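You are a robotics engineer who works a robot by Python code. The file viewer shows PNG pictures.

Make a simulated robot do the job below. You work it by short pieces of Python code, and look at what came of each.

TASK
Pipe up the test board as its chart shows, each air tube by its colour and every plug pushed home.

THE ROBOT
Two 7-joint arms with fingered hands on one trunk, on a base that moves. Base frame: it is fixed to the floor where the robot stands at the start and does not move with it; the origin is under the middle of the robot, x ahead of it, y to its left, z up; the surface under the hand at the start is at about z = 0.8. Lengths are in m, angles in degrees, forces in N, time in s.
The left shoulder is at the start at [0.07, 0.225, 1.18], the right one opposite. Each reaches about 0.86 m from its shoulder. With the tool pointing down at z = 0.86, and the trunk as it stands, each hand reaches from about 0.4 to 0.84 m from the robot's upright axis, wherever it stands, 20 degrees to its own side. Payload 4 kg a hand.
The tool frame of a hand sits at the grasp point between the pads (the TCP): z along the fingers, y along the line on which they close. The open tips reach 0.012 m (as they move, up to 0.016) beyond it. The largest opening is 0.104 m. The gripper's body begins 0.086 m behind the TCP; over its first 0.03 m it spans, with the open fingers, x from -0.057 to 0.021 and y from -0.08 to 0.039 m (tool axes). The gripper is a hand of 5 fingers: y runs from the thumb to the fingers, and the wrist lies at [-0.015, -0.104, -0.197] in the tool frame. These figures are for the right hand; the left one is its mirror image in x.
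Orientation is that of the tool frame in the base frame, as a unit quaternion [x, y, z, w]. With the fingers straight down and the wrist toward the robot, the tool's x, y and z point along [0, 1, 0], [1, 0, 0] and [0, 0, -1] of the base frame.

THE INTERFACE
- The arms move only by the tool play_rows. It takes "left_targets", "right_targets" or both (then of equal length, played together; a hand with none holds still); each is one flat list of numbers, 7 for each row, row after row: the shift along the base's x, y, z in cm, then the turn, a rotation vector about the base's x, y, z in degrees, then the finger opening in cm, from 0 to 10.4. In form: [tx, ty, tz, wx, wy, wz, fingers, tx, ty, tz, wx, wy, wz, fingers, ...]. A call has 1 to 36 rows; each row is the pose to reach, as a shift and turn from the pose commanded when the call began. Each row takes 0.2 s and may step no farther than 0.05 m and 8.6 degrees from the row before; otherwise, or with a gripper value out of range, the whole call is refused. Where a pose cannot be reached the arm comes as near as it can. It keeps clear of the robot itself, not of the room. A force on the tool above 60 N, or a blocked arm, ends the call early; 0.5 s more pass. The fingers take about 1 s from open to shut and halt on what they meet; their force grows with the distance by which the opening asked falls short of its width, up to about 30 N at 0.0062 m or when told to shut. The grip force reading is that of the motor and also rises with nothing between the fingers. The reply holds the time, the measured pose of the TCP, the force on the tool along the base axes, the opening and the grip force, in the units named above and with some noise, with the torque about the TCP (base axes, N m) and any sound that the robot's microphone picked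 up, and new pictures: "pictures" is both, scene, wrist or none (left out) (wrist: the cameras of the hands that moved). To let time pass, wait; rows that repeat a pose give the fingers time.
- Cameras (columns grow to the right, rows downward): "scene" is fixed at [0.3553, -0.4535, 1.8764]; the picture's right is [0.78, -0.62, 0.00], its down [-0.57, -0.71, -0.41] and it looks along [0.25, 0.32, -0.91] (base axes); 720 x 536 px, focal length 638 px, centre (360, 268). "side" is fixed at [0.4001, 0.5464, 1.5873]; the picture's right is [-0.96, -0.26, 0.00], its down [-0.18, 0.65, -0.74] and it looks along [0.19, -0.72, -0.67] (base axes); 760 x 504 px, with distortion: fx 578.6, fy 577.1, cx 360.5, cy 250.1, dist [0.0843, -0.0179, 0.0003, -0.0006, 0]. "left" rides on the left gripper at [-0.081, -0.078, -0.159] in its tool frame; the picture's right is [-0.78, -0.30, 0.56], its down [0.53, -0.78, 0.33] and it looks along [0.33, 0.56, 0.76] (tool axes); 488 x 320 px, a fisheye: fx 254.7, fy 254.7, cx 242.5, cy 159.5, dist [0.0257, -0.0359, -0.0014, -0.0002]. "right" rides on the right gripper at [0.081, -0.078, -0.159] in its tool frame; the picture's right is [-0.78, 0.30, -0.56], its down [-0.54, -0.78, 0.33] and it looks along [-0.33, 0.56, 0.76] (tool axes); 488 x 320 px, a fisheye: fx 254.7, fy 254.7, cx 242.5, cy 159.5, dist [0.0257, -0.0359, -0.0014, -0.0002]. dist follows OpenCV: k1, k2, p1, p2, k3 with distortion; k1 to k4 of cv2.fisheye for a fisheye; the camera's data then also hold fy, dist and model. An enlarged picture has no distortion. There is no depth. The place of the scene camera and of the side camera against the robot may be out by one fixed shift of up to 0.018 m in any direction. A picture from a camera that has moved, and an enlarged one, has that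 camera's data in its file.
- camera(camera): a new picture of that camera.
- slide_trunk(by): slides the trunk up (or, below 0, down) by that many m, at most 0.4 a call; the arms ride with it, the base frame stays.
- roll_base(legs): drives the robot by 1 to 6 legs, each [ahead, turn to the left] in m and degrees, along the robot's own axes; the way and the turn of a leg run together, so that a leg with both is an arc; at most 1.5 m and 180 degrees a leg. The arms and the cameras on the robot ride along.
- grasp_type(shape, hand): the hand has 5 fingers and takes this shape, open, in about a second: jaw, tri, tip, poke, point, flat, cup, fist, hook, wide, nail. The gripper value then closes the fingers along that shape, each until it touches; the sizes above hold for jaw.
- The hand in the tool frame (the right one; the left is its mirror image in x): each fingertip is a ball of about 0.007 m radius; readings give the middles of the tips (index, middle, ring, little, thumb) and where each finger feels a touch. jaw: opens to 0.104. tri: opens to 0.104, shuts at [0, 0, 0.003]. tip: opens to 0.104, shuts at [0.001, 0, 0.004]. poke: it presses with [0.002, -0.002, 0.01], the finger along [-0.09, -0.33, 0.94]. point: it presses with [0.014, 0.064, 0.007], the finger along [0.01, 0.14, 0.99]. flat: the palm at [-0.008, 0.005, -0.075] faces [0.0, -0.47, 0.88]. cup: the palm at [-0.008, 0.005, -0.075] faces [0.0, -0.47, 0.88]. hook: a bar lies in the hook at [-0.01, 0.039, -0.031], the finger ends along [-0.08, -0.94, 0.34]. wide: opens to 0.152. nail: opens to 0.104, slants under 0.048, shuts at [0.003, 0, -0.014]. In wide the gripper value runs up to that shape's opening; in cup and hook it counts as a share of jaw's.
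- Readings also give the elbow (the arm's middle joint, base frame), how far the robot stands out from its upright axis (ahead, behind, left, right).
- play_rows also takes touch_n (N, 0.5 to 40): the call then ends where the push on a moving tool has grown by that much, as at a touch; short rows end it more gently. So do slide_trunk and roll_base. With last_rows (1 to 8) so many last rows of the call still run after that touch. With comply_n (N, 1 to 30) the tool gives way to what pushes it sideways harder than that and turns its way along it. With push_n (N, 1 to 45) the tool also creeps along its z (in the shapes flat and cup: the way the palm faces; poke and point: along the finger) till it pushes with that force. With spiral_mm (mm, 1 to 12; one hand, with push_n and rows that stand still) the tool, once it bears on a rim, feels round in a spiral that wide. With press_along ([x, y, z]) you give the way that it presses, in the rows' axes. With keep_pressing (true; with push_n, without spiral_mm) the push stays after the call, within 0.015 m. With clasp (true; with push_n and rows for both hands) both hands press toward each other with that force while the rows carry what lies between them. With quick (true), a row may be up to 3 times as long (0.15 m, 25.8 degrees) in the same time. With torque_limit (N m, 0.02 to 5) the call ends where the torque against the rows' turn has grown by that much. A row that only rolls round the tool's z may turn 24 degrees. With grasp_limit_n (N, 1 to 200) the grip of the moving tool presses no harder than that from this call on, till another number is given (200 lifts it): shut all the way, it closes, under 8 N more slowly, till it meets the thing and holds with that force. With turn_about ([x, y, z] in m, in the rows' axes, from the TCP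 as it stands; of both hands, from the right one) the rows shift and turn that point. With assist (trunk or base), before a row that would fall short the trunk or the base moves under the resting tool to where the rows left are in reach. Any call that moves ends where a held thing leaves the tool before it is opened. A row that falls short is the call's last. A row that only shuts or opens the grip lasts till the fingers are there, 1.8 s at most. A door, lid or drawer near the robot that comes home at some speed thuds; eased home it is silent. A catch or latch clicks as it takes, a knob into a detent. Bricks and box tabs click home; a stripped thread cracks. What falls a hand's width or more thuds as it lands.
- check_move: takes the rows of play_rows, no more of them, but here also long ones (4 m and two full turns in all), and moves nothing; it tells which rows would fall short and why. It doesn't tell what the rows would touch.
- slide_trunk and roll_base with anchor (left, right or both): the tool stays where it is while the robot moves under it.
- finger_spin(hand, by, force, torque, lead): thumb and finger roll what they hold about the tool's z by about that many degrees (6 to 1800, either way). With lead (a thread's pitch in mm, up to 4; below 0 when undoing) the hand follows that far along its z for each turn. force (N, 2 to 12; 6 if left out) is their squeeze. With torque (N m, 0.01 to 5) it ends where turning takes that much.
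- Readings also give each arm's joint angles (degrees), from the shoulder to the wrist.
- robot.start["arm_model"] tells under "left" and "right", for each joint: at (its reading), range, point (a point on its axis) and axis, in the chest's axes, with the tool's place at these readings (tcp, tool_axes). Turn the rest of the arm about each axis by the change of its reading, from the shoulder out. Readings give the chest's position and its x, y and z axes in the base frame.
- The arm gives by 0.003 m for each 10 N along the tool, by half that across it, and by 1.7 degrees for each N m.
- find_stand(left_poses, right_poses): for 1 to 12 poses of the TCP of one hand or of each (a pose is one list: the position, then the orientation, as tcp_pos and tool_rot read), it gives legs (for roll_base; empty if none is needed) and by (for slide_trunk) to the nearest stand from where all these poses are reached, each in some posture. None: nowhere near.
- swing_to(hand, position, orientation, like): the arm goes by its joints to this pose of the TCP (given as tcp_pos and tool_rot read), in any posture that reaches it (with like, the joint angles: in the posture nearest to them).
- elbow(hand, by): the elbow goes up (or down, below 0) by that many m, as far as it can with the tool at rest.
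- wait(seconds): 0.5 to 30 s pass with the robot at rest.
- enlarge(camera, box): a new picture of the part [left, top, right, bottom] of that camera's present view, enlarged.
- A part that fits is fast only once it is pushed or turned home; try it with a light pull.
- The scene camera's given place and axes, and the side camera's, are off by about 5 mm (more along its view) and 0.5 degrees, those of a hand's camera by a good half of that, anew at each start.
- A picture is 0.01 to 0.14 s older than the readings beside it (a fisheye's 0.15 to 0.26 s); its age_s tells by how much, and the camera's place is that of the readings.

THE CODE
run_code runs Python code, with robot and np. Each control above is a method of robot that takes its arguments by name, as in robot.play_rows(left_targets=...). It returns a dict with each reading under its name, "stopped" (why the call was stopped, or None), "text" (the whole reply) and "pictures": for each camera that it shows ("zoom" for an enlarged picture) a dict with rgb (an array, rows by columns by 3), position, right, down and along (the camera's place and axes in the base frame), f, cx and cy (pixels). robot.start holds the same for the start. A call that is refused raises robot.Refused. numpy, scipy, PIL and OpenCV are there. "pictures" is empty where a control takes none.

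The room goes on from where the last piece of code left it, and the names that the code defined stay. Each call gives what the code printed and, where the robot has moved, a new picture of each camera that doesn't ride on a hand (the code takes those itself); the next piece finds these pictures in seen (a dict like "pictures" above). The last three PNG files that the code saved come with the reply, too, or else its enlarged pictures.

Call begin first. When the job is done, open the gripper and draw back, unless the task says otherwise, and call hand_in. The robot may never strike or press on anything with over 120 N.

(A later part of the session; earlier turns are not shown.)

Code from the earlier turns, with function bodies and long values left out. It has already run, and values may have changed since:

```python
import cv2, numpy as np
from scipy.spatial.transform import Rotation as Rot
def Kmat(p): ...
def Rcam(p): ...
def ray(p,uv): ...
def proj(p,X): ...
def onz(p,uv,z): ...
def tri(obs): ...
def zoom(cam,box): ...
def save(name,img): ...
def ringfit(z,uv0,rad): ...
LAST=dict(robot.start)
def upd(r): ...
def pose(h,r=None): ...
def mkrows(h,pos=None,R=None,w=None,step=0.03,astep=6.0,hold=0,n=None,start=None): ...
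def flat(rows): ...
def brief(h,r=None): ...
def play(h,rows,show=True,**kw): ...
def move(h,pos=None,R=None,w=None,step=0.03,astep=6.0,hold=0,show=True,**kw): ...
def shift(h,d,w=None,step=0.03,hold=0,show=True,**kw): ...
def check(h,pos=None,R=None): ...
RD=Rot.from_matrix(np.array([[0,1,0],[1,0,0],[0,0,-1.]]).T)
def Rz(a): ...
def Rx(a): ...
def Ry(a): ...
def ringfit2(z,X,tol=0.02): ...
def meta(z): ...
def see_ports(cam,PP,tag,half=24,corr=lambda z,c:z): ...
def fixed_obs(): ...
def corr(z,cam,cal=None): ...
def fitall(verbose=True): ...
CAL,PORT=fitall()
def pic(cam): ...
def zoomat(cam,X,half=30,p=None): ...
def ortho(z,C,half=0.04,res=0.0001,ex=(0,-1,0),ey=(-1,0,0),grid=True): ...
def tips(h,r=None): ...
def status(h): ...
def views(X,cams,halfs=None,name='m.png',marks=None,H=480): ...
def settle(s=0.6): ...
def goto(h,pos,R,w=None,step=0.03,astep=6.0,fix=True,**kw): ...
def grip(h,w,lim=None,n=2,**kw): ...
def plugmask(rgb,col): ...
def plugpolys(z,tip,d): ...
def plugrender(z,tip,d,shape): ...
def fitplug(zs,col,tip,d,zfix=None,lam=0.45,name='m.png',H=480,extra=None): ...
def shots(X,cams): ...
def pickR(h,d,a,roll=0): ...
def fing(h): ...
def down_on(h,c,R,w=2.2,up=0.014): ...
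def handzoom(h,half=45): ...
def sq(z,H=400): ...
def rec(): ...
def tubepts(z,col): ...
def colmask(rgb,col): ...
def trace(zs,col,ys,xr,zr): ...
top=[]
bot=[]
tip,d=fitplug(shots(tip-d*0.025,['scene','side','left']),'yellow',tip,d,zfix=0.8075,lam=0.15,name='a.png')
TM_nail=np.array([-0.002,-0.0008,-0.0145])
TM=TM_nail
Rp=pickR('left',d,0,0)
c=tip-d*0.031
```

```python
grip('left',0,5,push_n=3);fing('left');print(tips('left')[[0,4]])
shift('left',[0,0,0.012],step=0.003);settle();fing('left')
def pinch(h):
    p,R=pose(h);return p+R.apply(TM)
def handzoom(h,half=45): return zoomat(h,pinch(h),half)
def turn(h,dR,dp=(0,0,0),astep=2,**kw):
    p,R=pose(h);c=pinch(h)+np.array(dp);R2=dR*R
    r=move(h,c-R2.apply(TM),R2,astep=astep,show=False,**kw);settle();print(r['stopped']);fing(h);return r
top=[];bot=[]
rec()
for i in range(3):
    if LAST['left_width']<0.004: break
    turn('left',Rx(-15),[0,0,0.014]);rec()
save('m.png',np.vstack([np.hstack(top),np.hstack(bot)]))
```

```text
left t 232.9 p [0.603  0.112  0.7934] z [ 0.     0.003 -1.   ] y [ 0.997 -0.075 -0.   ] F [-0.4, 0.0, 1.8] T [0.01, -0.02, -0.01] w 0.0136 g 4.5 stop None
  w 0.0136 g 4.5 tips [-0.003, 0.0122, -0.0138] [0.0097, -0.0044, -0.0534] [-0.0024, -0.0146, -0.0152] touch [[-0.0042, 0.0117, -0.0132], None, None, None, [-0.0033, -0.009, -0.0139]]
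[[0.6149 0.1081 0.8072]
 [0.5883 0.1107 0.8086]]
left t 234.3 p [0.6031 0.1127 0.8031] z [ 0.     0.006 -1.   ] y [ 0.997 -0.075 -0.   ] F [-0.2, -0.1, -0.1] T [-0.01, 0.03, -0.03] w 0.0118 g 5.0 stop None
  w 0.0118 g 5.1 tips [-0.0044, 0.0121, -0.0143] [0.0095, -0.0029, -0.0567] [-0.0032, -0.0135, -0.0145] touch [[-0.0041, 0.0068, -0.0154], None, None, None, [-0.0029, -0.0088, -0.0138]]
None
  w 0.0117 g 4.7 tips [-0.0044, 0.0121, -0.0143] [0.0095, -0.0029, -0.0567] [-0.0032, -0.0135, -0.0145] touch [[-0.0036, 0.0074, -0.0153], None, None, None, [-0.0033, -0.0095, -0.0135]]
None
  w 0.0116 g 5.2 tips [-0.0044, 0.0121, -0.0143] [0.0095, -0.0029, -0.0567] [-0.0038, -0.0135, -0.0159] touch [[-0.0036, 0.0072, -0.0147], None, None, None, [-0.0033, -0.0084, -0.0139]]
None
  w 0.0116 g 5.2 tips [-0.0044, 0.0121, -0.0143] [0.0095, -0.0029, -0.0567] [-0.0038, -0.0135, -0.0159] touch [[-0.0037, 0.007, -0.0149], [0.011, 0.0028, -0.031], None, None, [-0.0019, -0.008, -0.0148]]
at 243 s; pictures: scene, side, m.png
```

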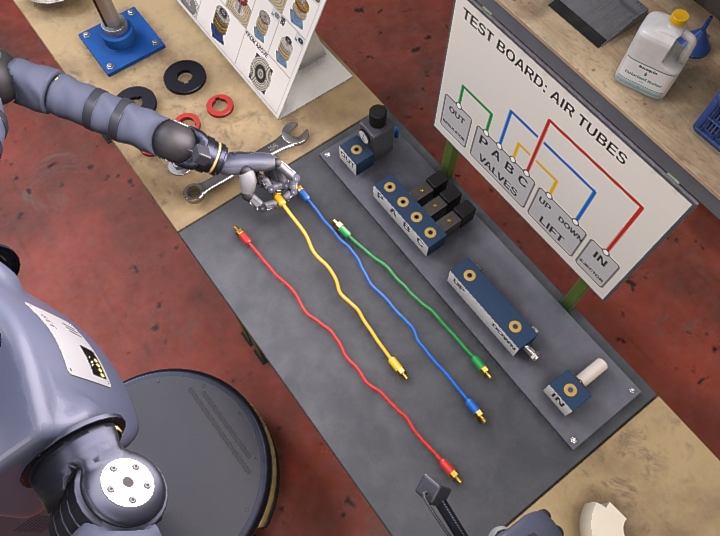

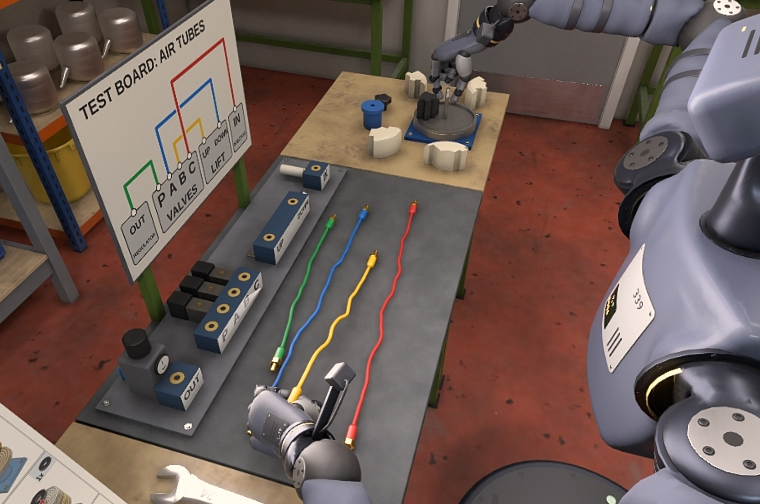

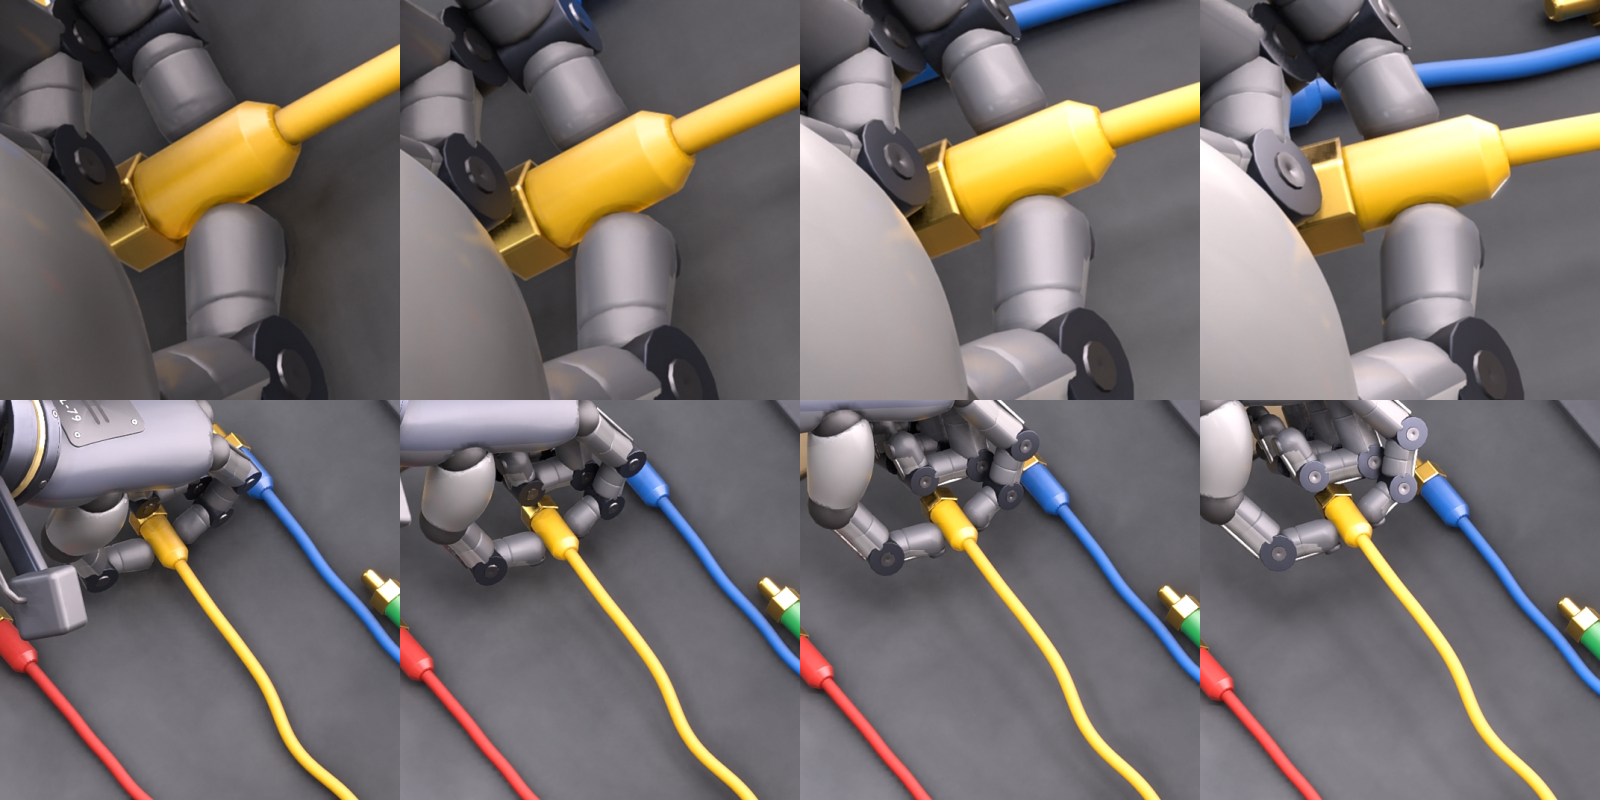

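```python
def moveP(h,c,R,tm,**kw): return move(h,np.array(c)-R.apply(tm),R,**kw)
RL=Rx(-25)*RD
moveP('left',[0.60,0.09,0.90],RL,TM_nail,step=0.008,astep=3);settle();fing('left')
upd(robot.grasp_type(shape='tri',hand='right'));grip('right',4.0,200,n=3,show=False)
move('right',[0.58,-0.25,0.98],Rx(25)*RD);settle();status('right')
c=pinch('left')
zs=[zoomat('scene',c+[0,-0.13,-0.04],110),zoomat('right',c+[0,-0.13,-0.04],100),zoomat('left',c+[0,-0.12,-0.04],120)]
print(trace(zs,'yellow',np.arange(0.05,-0.16,-0.02),(0.57,0.63),(0.795,0.92)))
save('m.png',np.hstack([sq(z,500) for z in zs]))
```

```text
left t 244.7 p [0.6006 0.0862 0.8885] z [ 0.002 -0.421 -0.907] y [1.    0.004 0.   ] F [-0.2, 0.8, -0.9] T [0.03, 0.01, -0.02] w 0.0116 g 5.1 stop None
  w 0.0111 g 5.1 tips [-0.0028, 0.0118, -0.0144] [0.0095, -0.0029, -0.0567] [-0.0023, -0.0141, -0.0149] touch [[-0.0042, 0.0071, -0.015], None, None, None, [-0.0032, -0.0076, -0.0148]]
right t 250.7 p [ 0.5782 -0.2508  0.9814] z [ 0.003  0.422 -0.906] y [ 1.    -0.002  0.002] F [0.0, 0.2, -0.6] T [0.0, 0.0, -0.01] w 0.039 g 0.0 stop None
right t 251.3 p [ 0.5782 -0.251   0.9814] z [ 0.003  0.422 -0.906] y [ 1.    -0.002  0.002] F [0.7, 0.2, 0.2] T [0.02, 0.02, -0.03] w 0.039 g 0.0 stop None
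 joints [45.6, 67.0, -26.0, 120.9, 76.3, -74.2, 51.3] elbow [0.2628, -0.5235, 1.0159] chest [0.0803, 0.0, 1.0987]
 index [ 0.6041 -0.2416  0.9802] thumb [ 0.5502 -0.2496  0.979 ] tool [0.008, 0.0259, 0.0051] [0.0002, -0.028, 0.0027]
[[ 0.597   0.05    0.896   4.4592]
 [ 0.598   0.03    0.8855  5.3885]
 [ 0.5975  0.01    0.8765  8.9269]
 [ 0.5935 -0.01    0.863  15.5236]
 [ 0.5875 -0.03    0.8695 10.8616]
 [ 0.601  -0.05    0.82   14.102 ]
 [ 0.5945 -0.07    0.835  23.772 ]
 [ 0.589  -0.09    0.8215 38.4775]
 [ 0.578  -0.11    0.855  34.8299]
 [ 0.5815 -0.13    0.8365 13.6286]
 [ 0.57   -0.15    0.795   0.    ]]
at 251 s; pictures: scene, side, m.png
```

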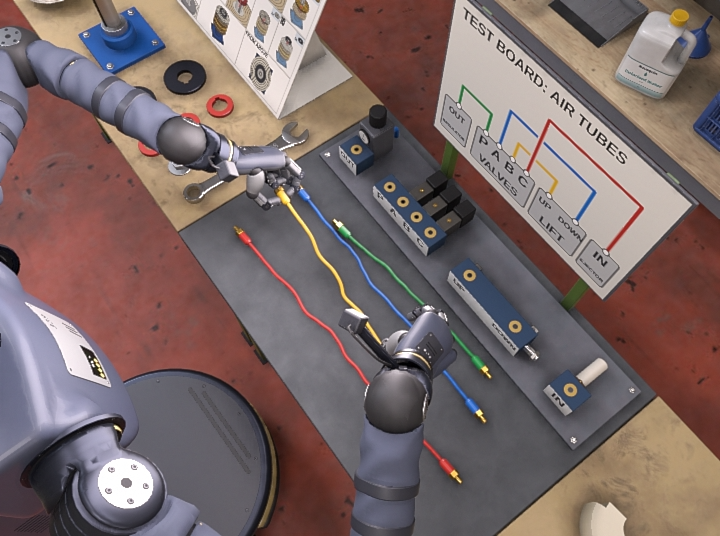

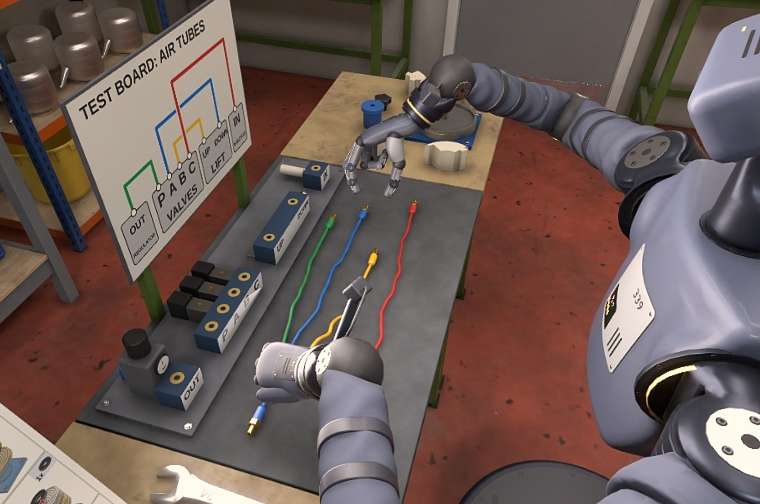

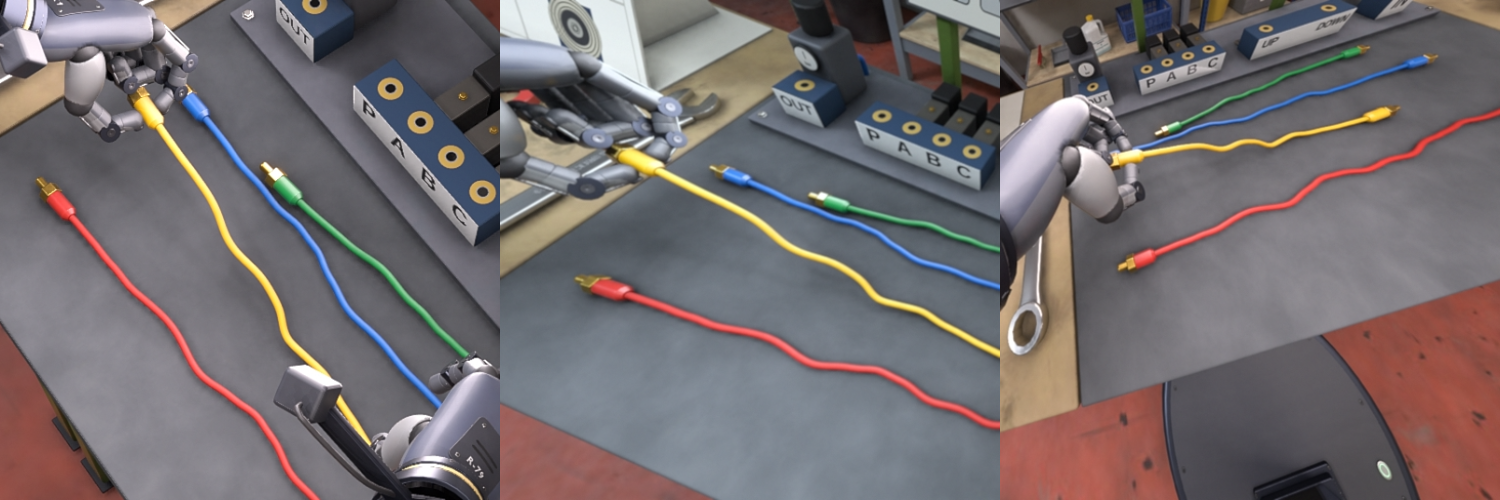

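```python
RR=Rx(30)*RD
tp=np.array([0.594,-0.012,0.864])
print(check('right',tp+RR.apply([0,0,0.018]),RR))
move('right',tp+RR.apply([0,0,-0.04]),RR,step=0.02);settle()
move('right',tp+RR.apply([0,0,0.018]),RR,step=0.008);settle();fing('left')
a=views(tp,['scene','side','right','left'],name='a.png',H=400)
```

```text
every row is in reach
right fingertips at the last pose, as now bent (base frame): [[0.622, 0.008, 0.847], [0.623, -0.007, 0.839], [0.589, -0.051, 0.882], [0.588, -0.064, 0.883], [0.568, 0.0, 0.844]]
right t 254.1 p [ 0.5966 -0.0305  0.8967] z [-0.007  0.496 -0.868] y [ 1.     0.003 -0.006] F [0.3, 0.9, 0.3] T [0.0, 0.01, -0.02] w 0.039 g 0.1 stop None
right t 256.5 p [ 0.5947 -0.0022  0.8479] z [-0.001  0.503 -0.864] y [1.    0.004 0.001] F [0.6, 0.0, -0.7] T [0.0, 0.04, 0.01] w 0.039 g 0.1 stop None
  w 0.0098 g 5.0 tips [-0.0033, 0.011, -0.0139] [0.0095, -0.0029, -0.0567] [-0.0032, -0.0139, -0.0152] touch [[-0.0038, 0.0071, -0.0135], None, None, None, [-0.0025, -0.0079, -0.0139]]
at 257 s; pictures: scene, side, a.png
```

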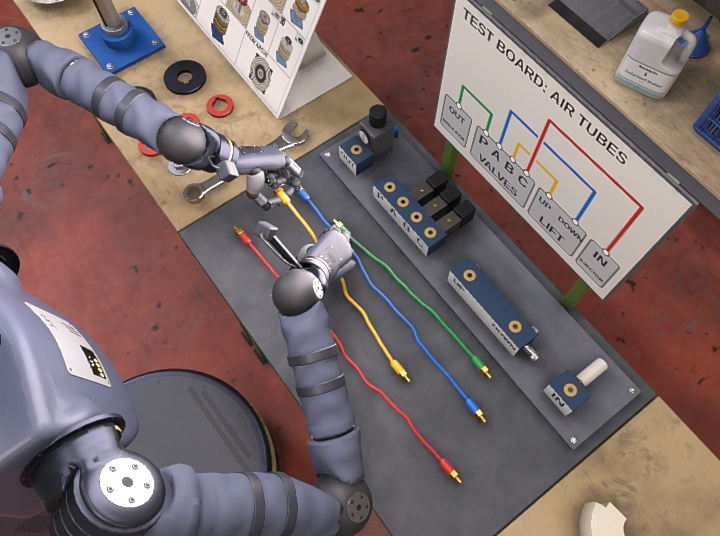

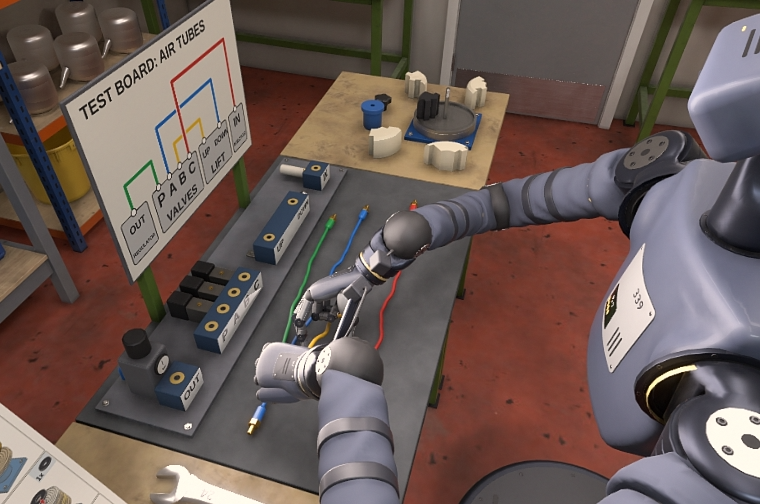

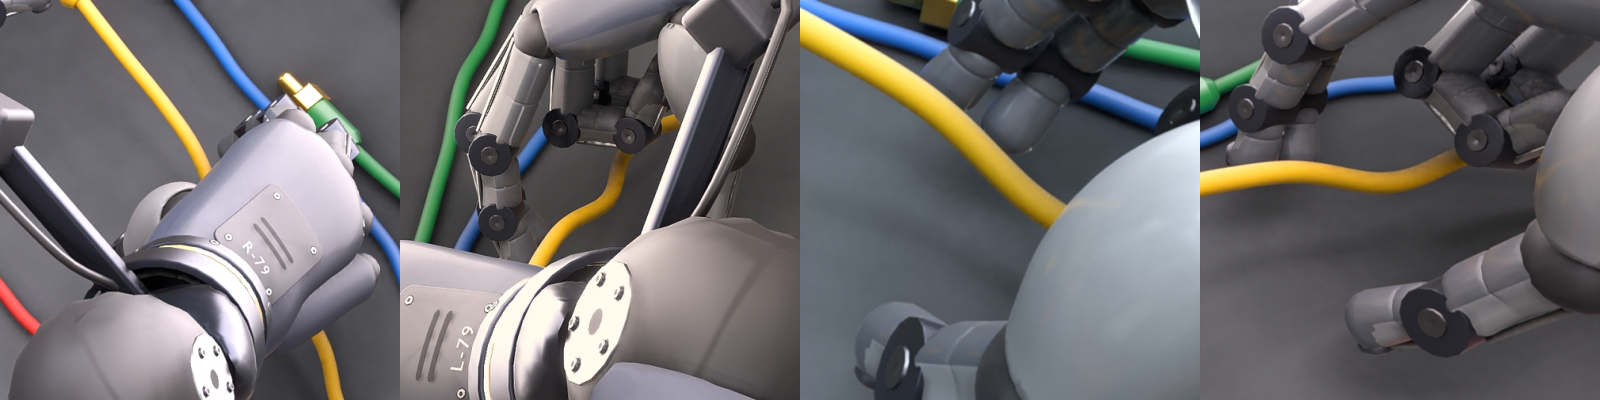

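```python
grip('right',0.0,4);fing('right')
c=pinch('left');top=[];bot=[]
for dy,dz,t in((-0.12,0.01,25),(-0.105,0.06,20),(-0.075,0.10,15)):
    move('right',c+[0,dy,dz],Rx(t)*RD,step=0.008,astep=2);settle();fing('left')
    top.append(sq(handzoom('left',70),480));bot.append(sq(zoomat('right',c+[0,-0.03,0.03],100),480))
save('m.png',np.vstack([np.hstack(top),np.hstack(bot)]))
```

```text
right t 259.2 p [ 0.595  -0.0021  0.8475] z [-0.004  0.503 -0.864] y [ 1.     0.005 -0.002] F [0.3, -0.2, 0.9] T [-0.01, 0.01, -0.03] w 0.0 g 4.2 stop None
  w 0.0 g 4.2 tips [0.0101, 0.0026, 0.0039] [-0.009, 0.0034, 0.0047] [0.0, -0.0063, 0.0044] touch None
right t 261.4 p [ 0.5977 -0.0286  0.9126] z [ 0.006  0.423 -0.906] y [ 1.    -0.001  0.006] F [-0.4, 2.9, -1.5] T [-0.13, 0.06, -0.04] w 0.0 g 3.9 stop None
  w 0.0099 g 4.9 tips [-0.0033, 0.011, -0.0139] [0.0095, -0.0029, -0.0567] [-0.0032, -0.0139, -0.0152] touch [[-0.0025, 0.0062, -0.0143], None, None, None, [-0.0031, -0.0093, -0.0149]]
right t 263.7 p [ 0.6011 -0.0215  0.9432] z [ 0.007  0.373 -0.928] y [ 1.    -0.003  0.007] F [0.1, -0.4, 0.1] T [0.0, -0.03, -0.04] w 0.0 g 4.0 stop stopped in row 6 (left hand): the held thing left the tool; the commanded pose is now the measured one
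  w 0.0001 g 5.1 tips [-0.0037, 0.0044, -0.0136] [0.0086, -0.0045, -0.0477] [-0.0023, -0.0057, -0.0157] touch [[-0.0025, 0.0062, -0.0143], None, None, None, [-0.0031, -0.0093, -0.0149]]
right t 266.7 p [0.5999 0.0147 1.0047] z [ 0.004  0.259 -0.966] y [1.    0.002 0.005] F [0.1, 0.1, -0.3] T [-0.02, -0.04, 0.0] w 0.0 g 4.4 stop None
  w 0.0001 g 4.6 tips [-0.0043, 0.0041, -0.014] [0.0089, -0.0035, -0.0569] [-0.0033, -0.0067, -0.0144] touch [[-0.0025, 0.0062, -0.0143], None, None, None, [-0.0031, -0.0093, -0.0149]]
at 267 s; pictures: scene, side, m.png
```

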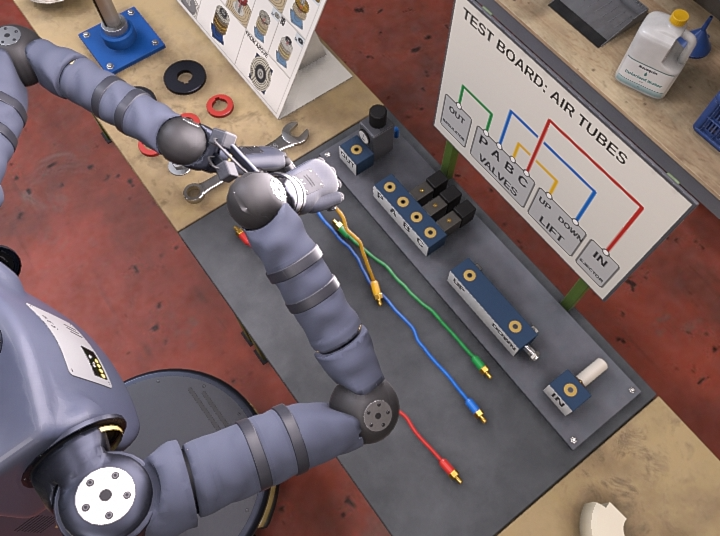

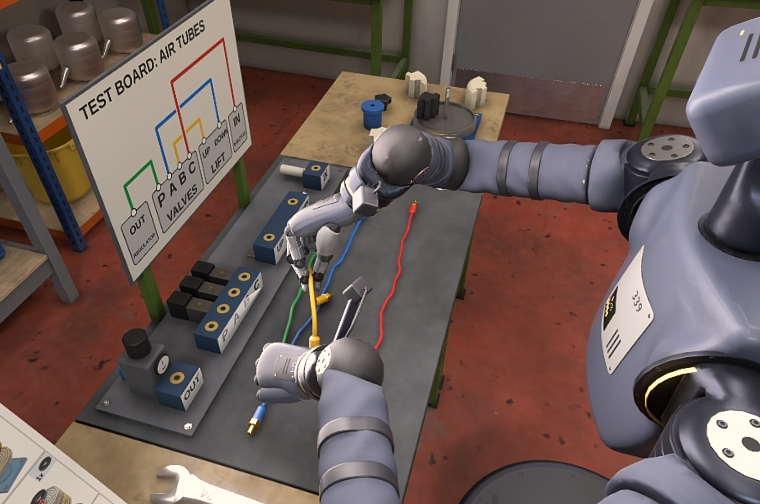

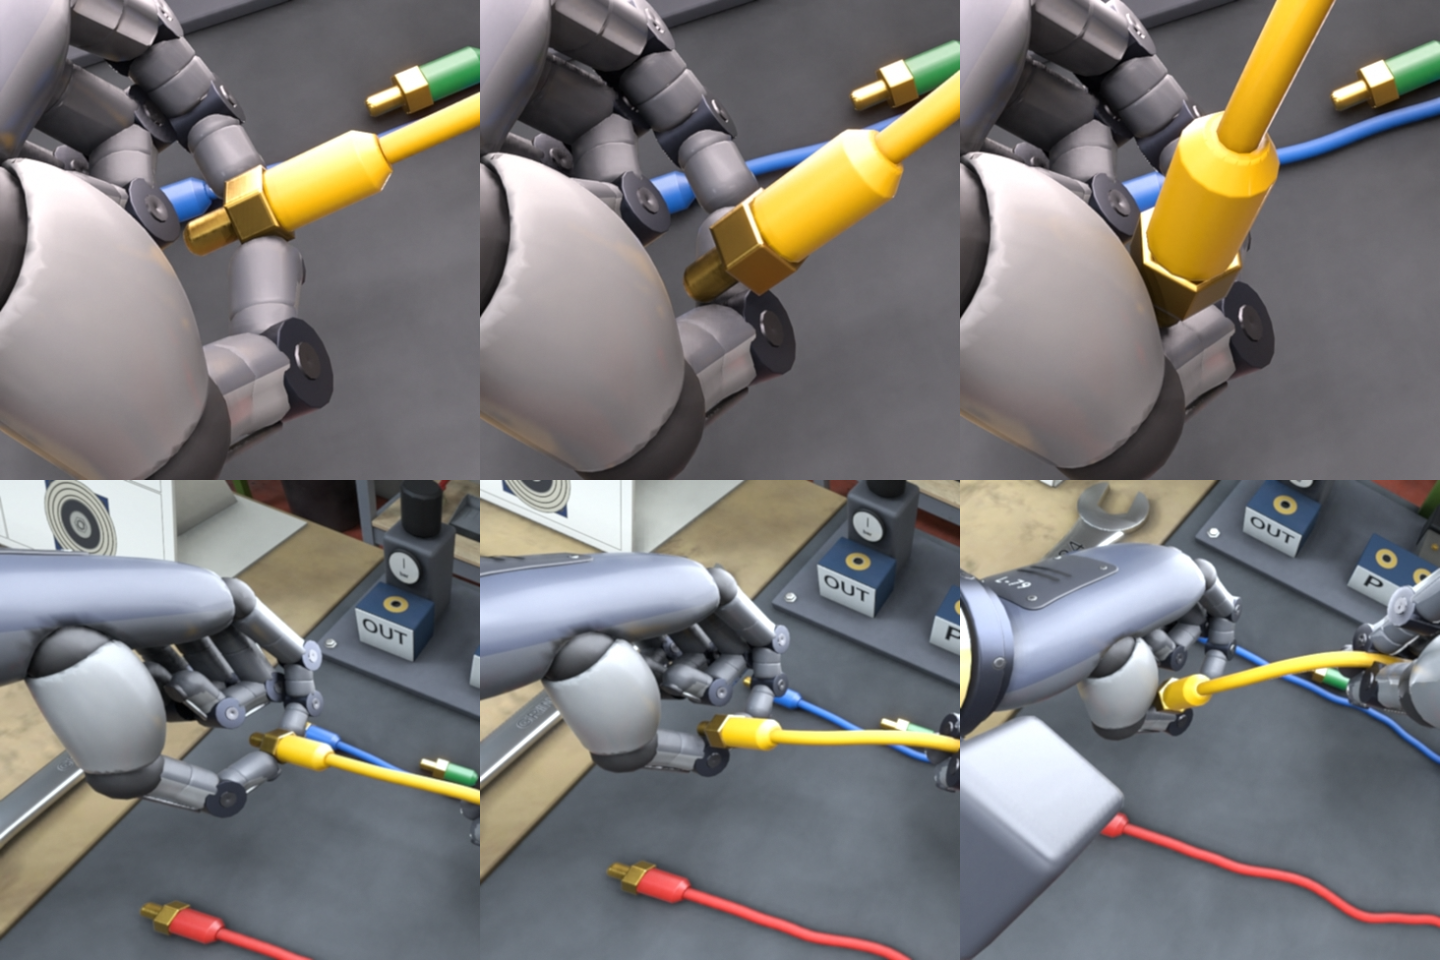

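```python
move('left',[0.56,0.20,0.93],Rx(-25)*RD,w=2.4,step=0.01);settle();fing('right');brief('right')
pr_,Rr_=pose('right')
a=views(pr_+[0,0.03,-0.04],['scene','side','left'],halfs={'scene':80,'side':80,'left':100},name='a.png',H=500)
b=views(pr_,['side','right','left'],halfs={'side':25,'right':45,'left':30},name='b.png',H=500)
```

```text
left t 270.2 p [0.5611 0.2005 0.9304] z [ 0.004 -0.422 -0.906] y [1.    0.005 0.002] F [-0.1, -0.4, 0.5] T [0.0, 0.02, 0.01] w 0.0242 g 0.1 stop None
  w 0.0 g 4.1 tips [0.0105, 0.002, 0.004] [-0.0089, 0.0023, 0.0049] [0.0, -0.004, 0.0043] touch None
right t 270.8 p [0.6    0.0145 1.0046] z [ 0.002  0.261 -0.965] y [1.    0.002 0.003] F [-0.1, 0.7, 0.1] T [0.0, 0.01, -0.04] w 0.0 g 4.1 stop None
at 271 s; pictures: scene, side, a.png, b.png
```

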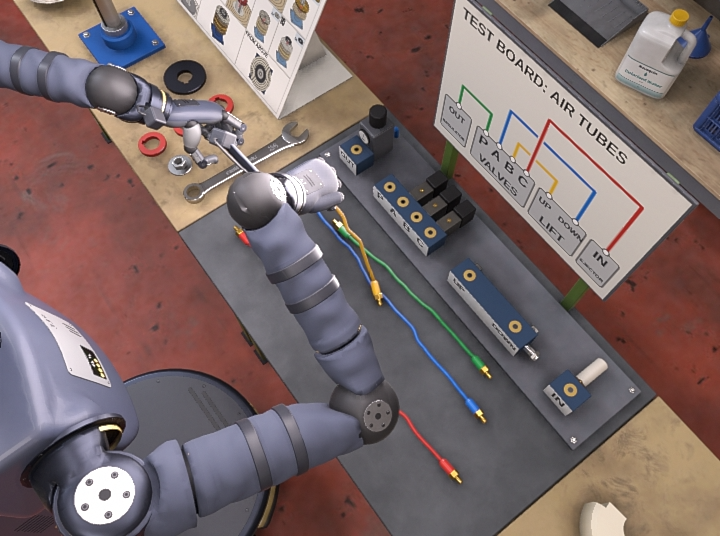

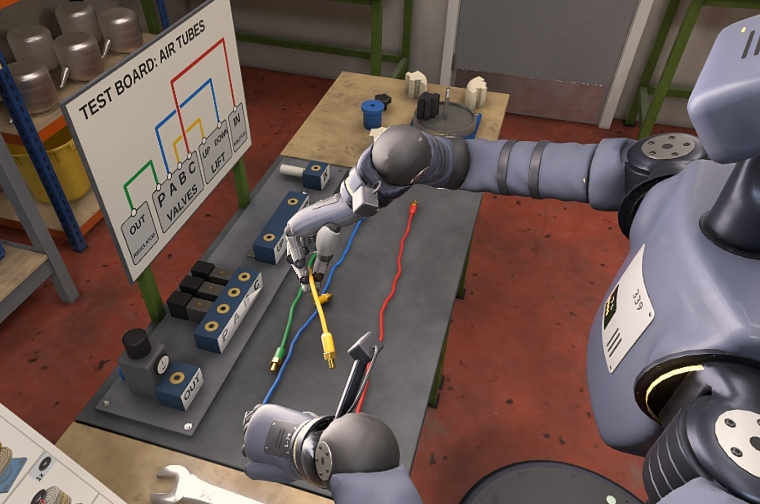

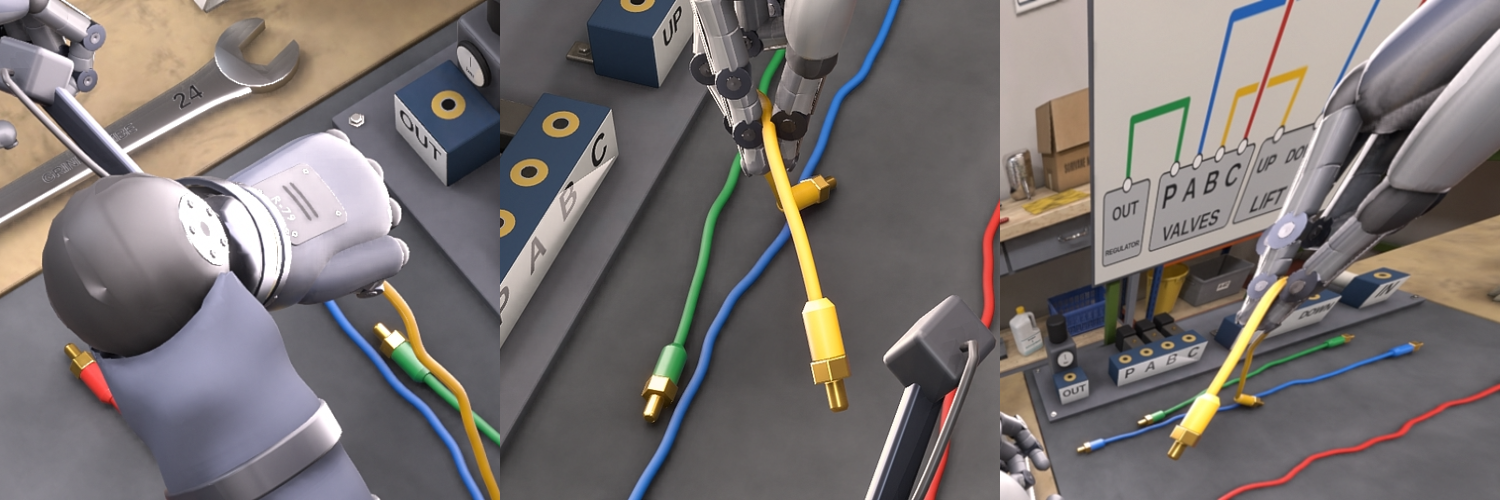

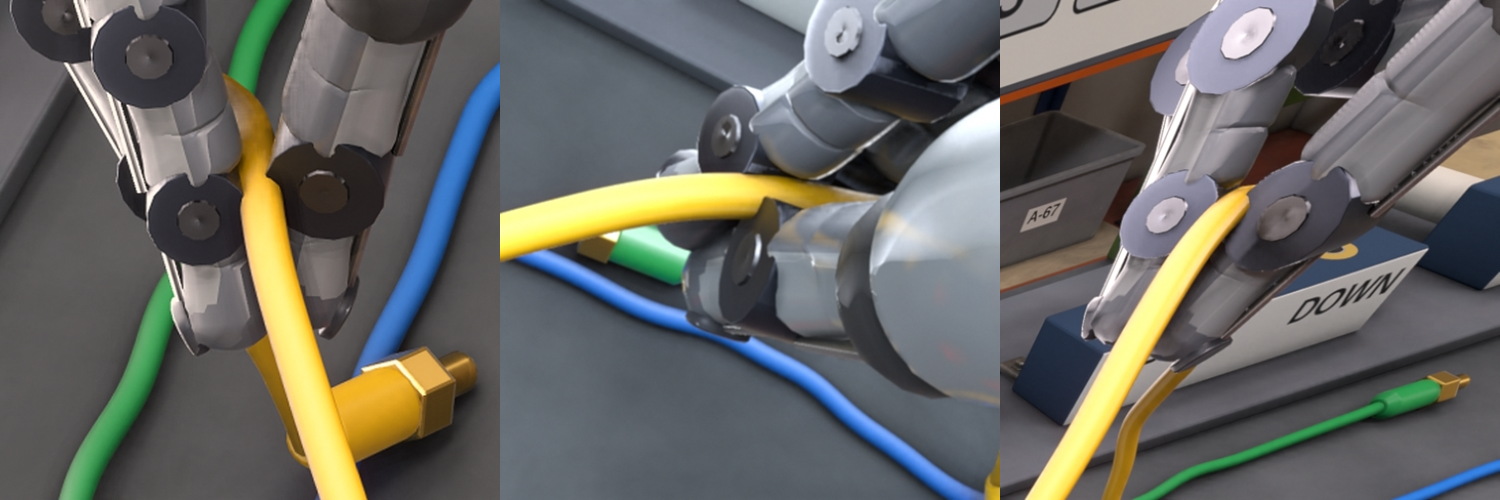

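```python
TG=np.array([0.003,0,-0.018])
def gp_(h,tm):
    p,R=pose(h);return p+R.apply(tm)
c=gp_('right',TG)
Rn=Rx(-35)*RD;cn=np.array([0.64,-0.06,1.02])
print(check('right',cn-Rn.apply(TG),Rn))
moveP('right',cn,Rn,TG,step=0.008,astep=3);settle(1.5);status('right');fing('right')
zs=[zoomat('scene',cn+[0,0.04,-0.06],70),zoomat('side',cn+[0,0.04,-0.06],70),zoomat('left',cn+[0,0.04,-0.06],80),zoomat('right',cn+[0,0.04,-0.06],100)]
save('m.png',np.hstack([sq(z,400) for z in zs]))
```

```text
every row is in reach
right fingertips at the last pose, as now bent (base frame): [[0.641, -0.067, 0.997], [0.641, -0.083, 1.007], [0.633, -0.058, 1.072], [0.633, -0.064, 1.083], [0.635, -0.076, 1.003]]
right t 274.9 p [ 0.6393 -0.0726  1.0077] z [-0.    -0.574 -0.819] y [ 1.    -0.005  0.003] F [-0.3, 0.5, -0.7] T [0.04, 0.0, -0.01] w 0.0 g 3.6 stop None
right t 276.4 p [ 0.6393 -0.0728  1.0077] z [-0.    -0.574 -0.819] y [ 1.    -0.005  0.003] F [-1.0, -0.4, -0.9] T [0.02, 0.04, 0.01] w 0.0 g 3.9 stop None
 joints [109.4, 11.6, -99.1, 93.7, 64.2, -105.9, 63.7] elbow [0.4627, -0.2725, 1.203] chest [0.0818, -0.0003, 1.0983]
 index [ 0.6414 -0.0665  0.9984] thumb [ 0.6353 -0.0752  1.0042] tool [0.0105, 0.002, 0.004] [0.0, -0.004, 0.0043]
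  w 0.0 g 3.9 tips [0.0105, 0.002, 0.004] [-0.0093, 0.0037, 0.0055] [0.0, -0.004, 0.0043] touch None
at 276 s; pictures: scene, side, m.png
```

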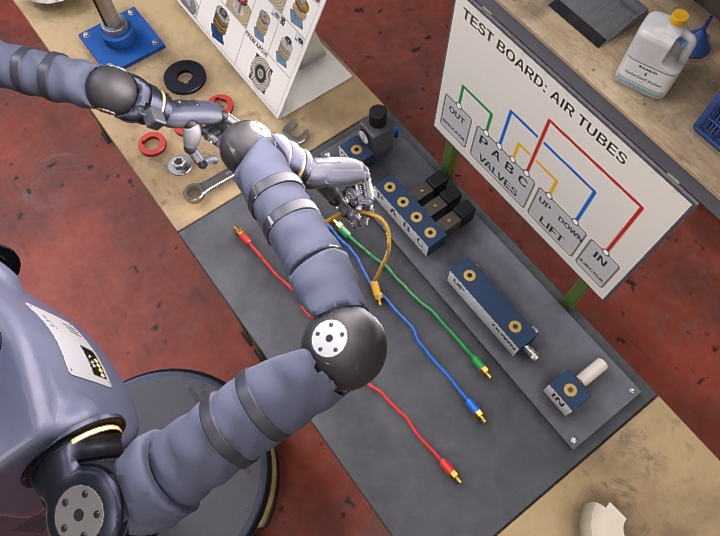

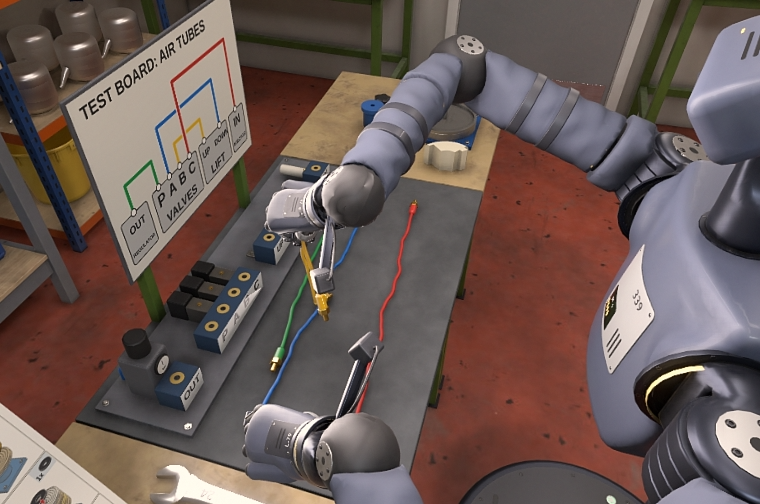

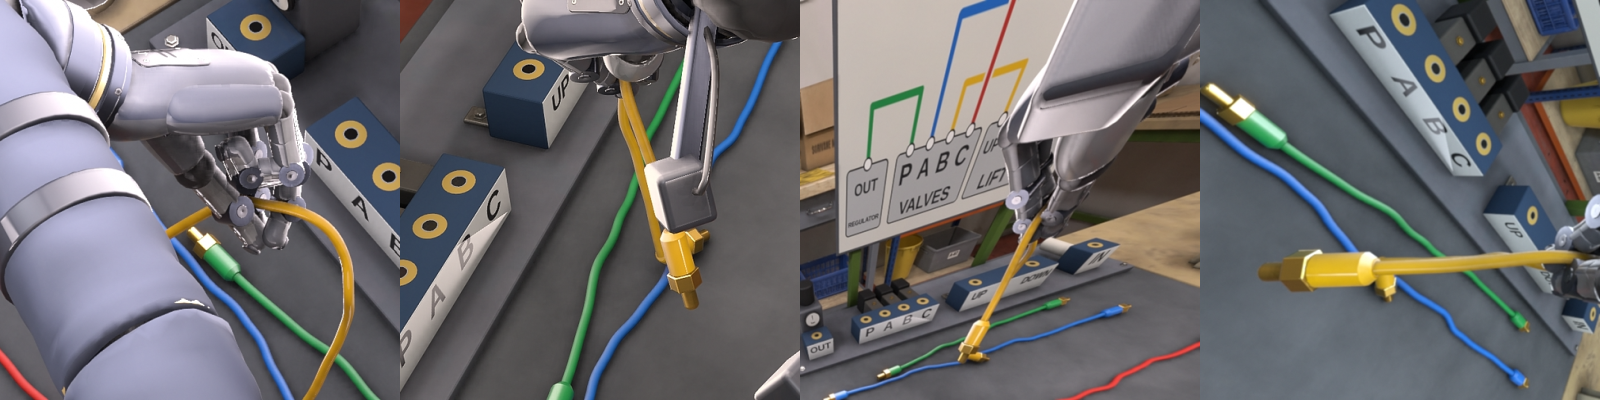

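```python
def unsq(z,uv,H):
    h,w=z['rgb'].shape[:2];o=(w-h)//2;return (uv[0]*h/H+o,uv[1]*h/H)
tp_,e=tri([(zs[1],unsq(zs[1],(291,306),400)),(zs[2],unsq(zs[2],(162,360),400)),(zs[3],unsq(zs[3],(59,271),400))]);print(tp_,e)
re_,e=tri([(zs[1],unsq(zs[1],(277,230),400)),(zs[2],unsq(zs[2],(184,320),400)),(zs[3],unsq(zs[3],(177,266),400))]);print(re_,e)
d=(tp_-re_)/np.linalg.norm(tp_-re_);print(d)
tip,d=fitplug(shots((tp_+re_)/2,['side','left','right']),'yellow',tp_,d,lam=0.3,name='a.png')
```

```text
[0.5859 0.0016 0.9162] [1.1, 0.8, 0.8]
[ 0.5998 -0.0139  0.9547] [3.3, 1.0, 2.4]
[-0.3173  0.3534 -0.88  ]
plug tip [0.5846 0.0018 0.9152] dir [-0.33   0.299 -0.895] score 632
at 276 s; pictures: a.png
```

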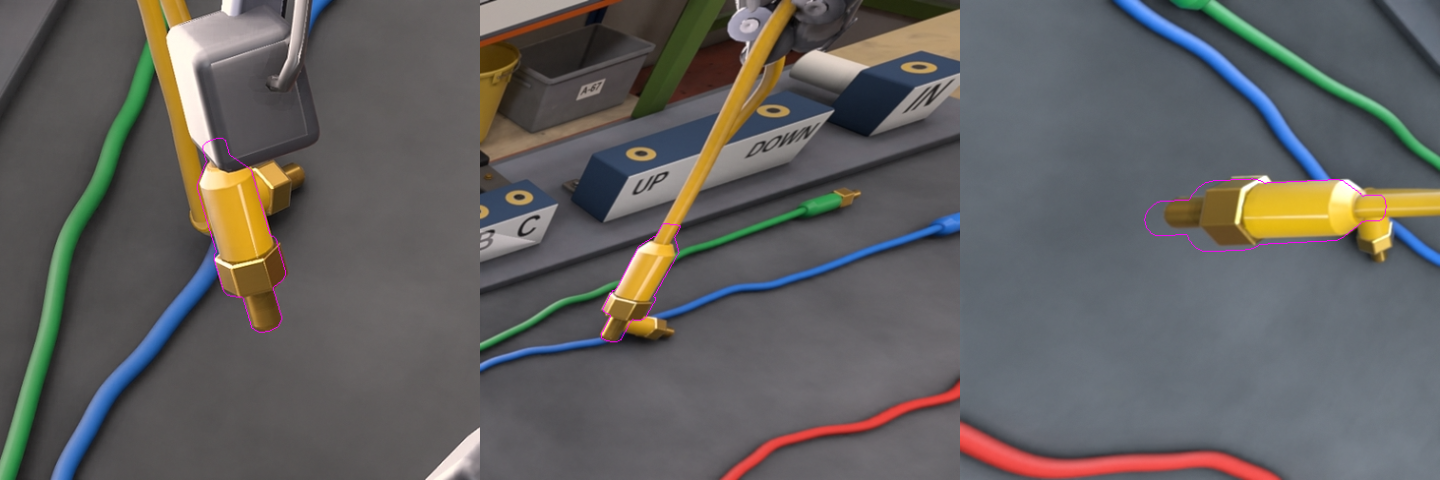

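```python
p,R=pose('right');c=gp_('right',TG);print(c,tip-c)
ax=np.cross(d,[0,0,-1]);ax/=np.linalg.norm(ax)
R1=Rot.from_rotvec(ax*np.radians(45))*R
for psi in(0,30,60,90):
    Rn=Rz(psi)*R1
    for cn in(np.array([0.66,-0.06,1.03]),PORT['B']+[0,0,0.15]):
        pn=cn-Rn.apply(TG)
        print(psi,cn,'z',Rn.apply([0,0,1]).round(2),'y',Rn.apply([0,1,0]).round(2),'wrist',(pn+Rn.apply([-0.015,-0.104,-0.197])).round(2),'cam',(pn+Rn.apply([0.081,-0.078,-0.159])).round(2),check('right',pn,Rn).split('\n')[0][:150])
```

```text
[ 0.6393 -0.06    1.0207] [-0.0547  0.0619 -0.1055]
0 [ 0.66 -0.06  1.03] z [ 0.35 -0.89 -0.31] y [0.84 0.14 0.53] wrist [0.5  0.08 1.04] cam [0.58 0.09 0.97] every row is in reach
0 [ 0.78   -0.0712  0.9988] z [ 0.35 -0.89 -0.31] y [0.84 0.14 0.53] wrist [0.62 0.06 1.01] cam [0.7  0.08 0.94] every row is in reach
30 [ 0.66 -0.06  1.03] z [ 0.74 -0.6  -0.31] y [0.65 0.54 0.53] wrist [ 0.46 -0.02  1.04] cam [0.52 0.03 0.97] every row is in reach
30 [ 0.78   -0.0712  0.9988] z [ 0.74 -0.6  -0.31] y [0.65 0.54 0.53] wrist [ 0.58 -0.03  1.01] cam [0.64 0.02 0.94] every row is in reach
60 [ 0.66 -0.06  1.03] z [ 0.94 -0.14 -0.31] y [0.29 0.8  0.53] wrist [ 0.46 -0.13  1.04] cam [ 0.49 -0.06  0.97] every row is in reach
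60 [ 0.78   -0.0712  0.9988] z [ 0.94 -0.14 -0.31] y [0.29 0.8  0.53] wrist [ 0.58 -0.14  1.01] cam [ 0.61 -0.07  0.94] every row is in reach
90 [ 0.66 -0.06  1.03] z [ 0.89  0.35 -0.31] y [-0.14  0.84  0.53] wrist [ 0.52 -0.22  1.04] cam [ 0.51 -0.14  0.97] every row is in reach
90 [ 0.78   -0.0712  0.9988] z [ 0.89  0.35 -0.31] y [-0.14  0.84  0.53] wrist [ 0.64 -0.23  1.01] cam [ 0.63 -0.15  0.94] every row is in reach
at 276 s; pictures: scene, side
```

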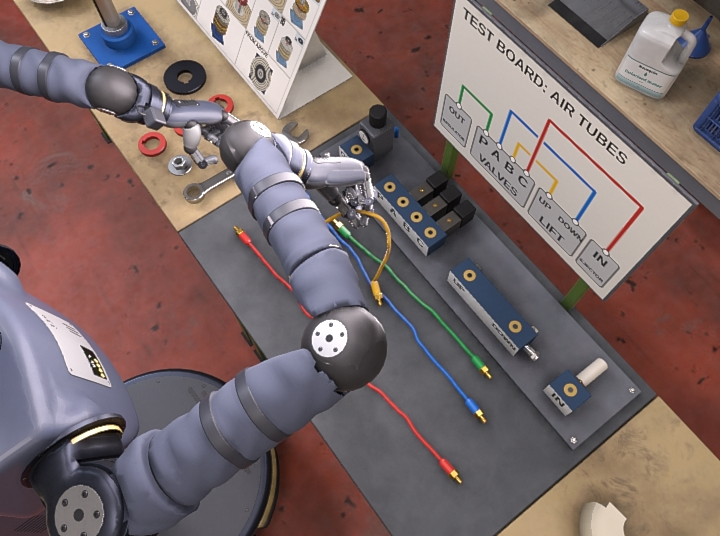

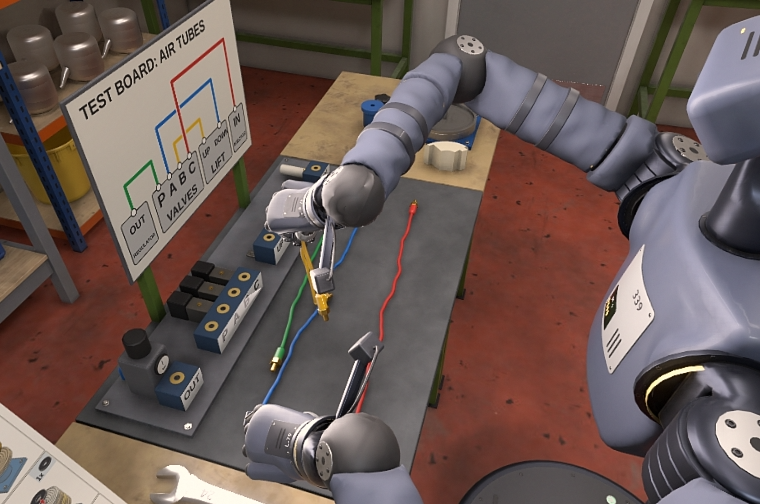

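```python
Rn=Rz(20)*R1;cn=np.array([0.67,-0.06,1.02])
moveP('right',cn,Rn,TG,step=0.008,astep=3);settle(2);status('right');fing('right')
zs=[zoomat('scene',cn+[0,0.0,-0.08],80),zoomat('side',cn+[0,0.0,-0.08],80),zoomat('left',cn+[0,0.0,-0.08],90),zoomat('right',cn+[0,0.0,-0.08],100)]
save('m.png',np.hstack([sq(z,400) for z in zs]))
```

```text
right t 280.1 p [ 0.6821 -0.0735  1.0141] z [ 0.624 -0.718 -0.31 ] y [0.742 0.419 0.523] F [-0.6, 1.0, -0.8] T [0.02, 0.0, 0.02] w 0.0 g 3.5 stop None
right t 282.1 p [ 0.682  -0.0738  1.0142] z [ 0.624 -0.718 -0.31 ] y [0.742 0.419 0.523] F [0.3, -0.4, -1.3] T [-0.01, 0.02, 0.06] w 0.0 g 3.8 stop None
 joints [113.1, 4.6, -125.6, 107.7, 24.5, -107.4, 75.2] elbow [0.4588, -0.2376, 1.2165] chest [0.0805, 0.0007, 1.0981]
 index [ 0.6886 -0.07    1.0057] thumb [ 0.6817 -0.0786  1.0108] tool [0.0105, 0.002, 0.004] [0.0, -0.004, 0.0043]
  w 0.0 g 3.8 tips [0.0105, 0.002, 0.004] [-0.0093, 0.0037, 0.0055] [0.0, -0.004, 0.0043] touch None
at 282 s; pictures: scene, side, m.png
```

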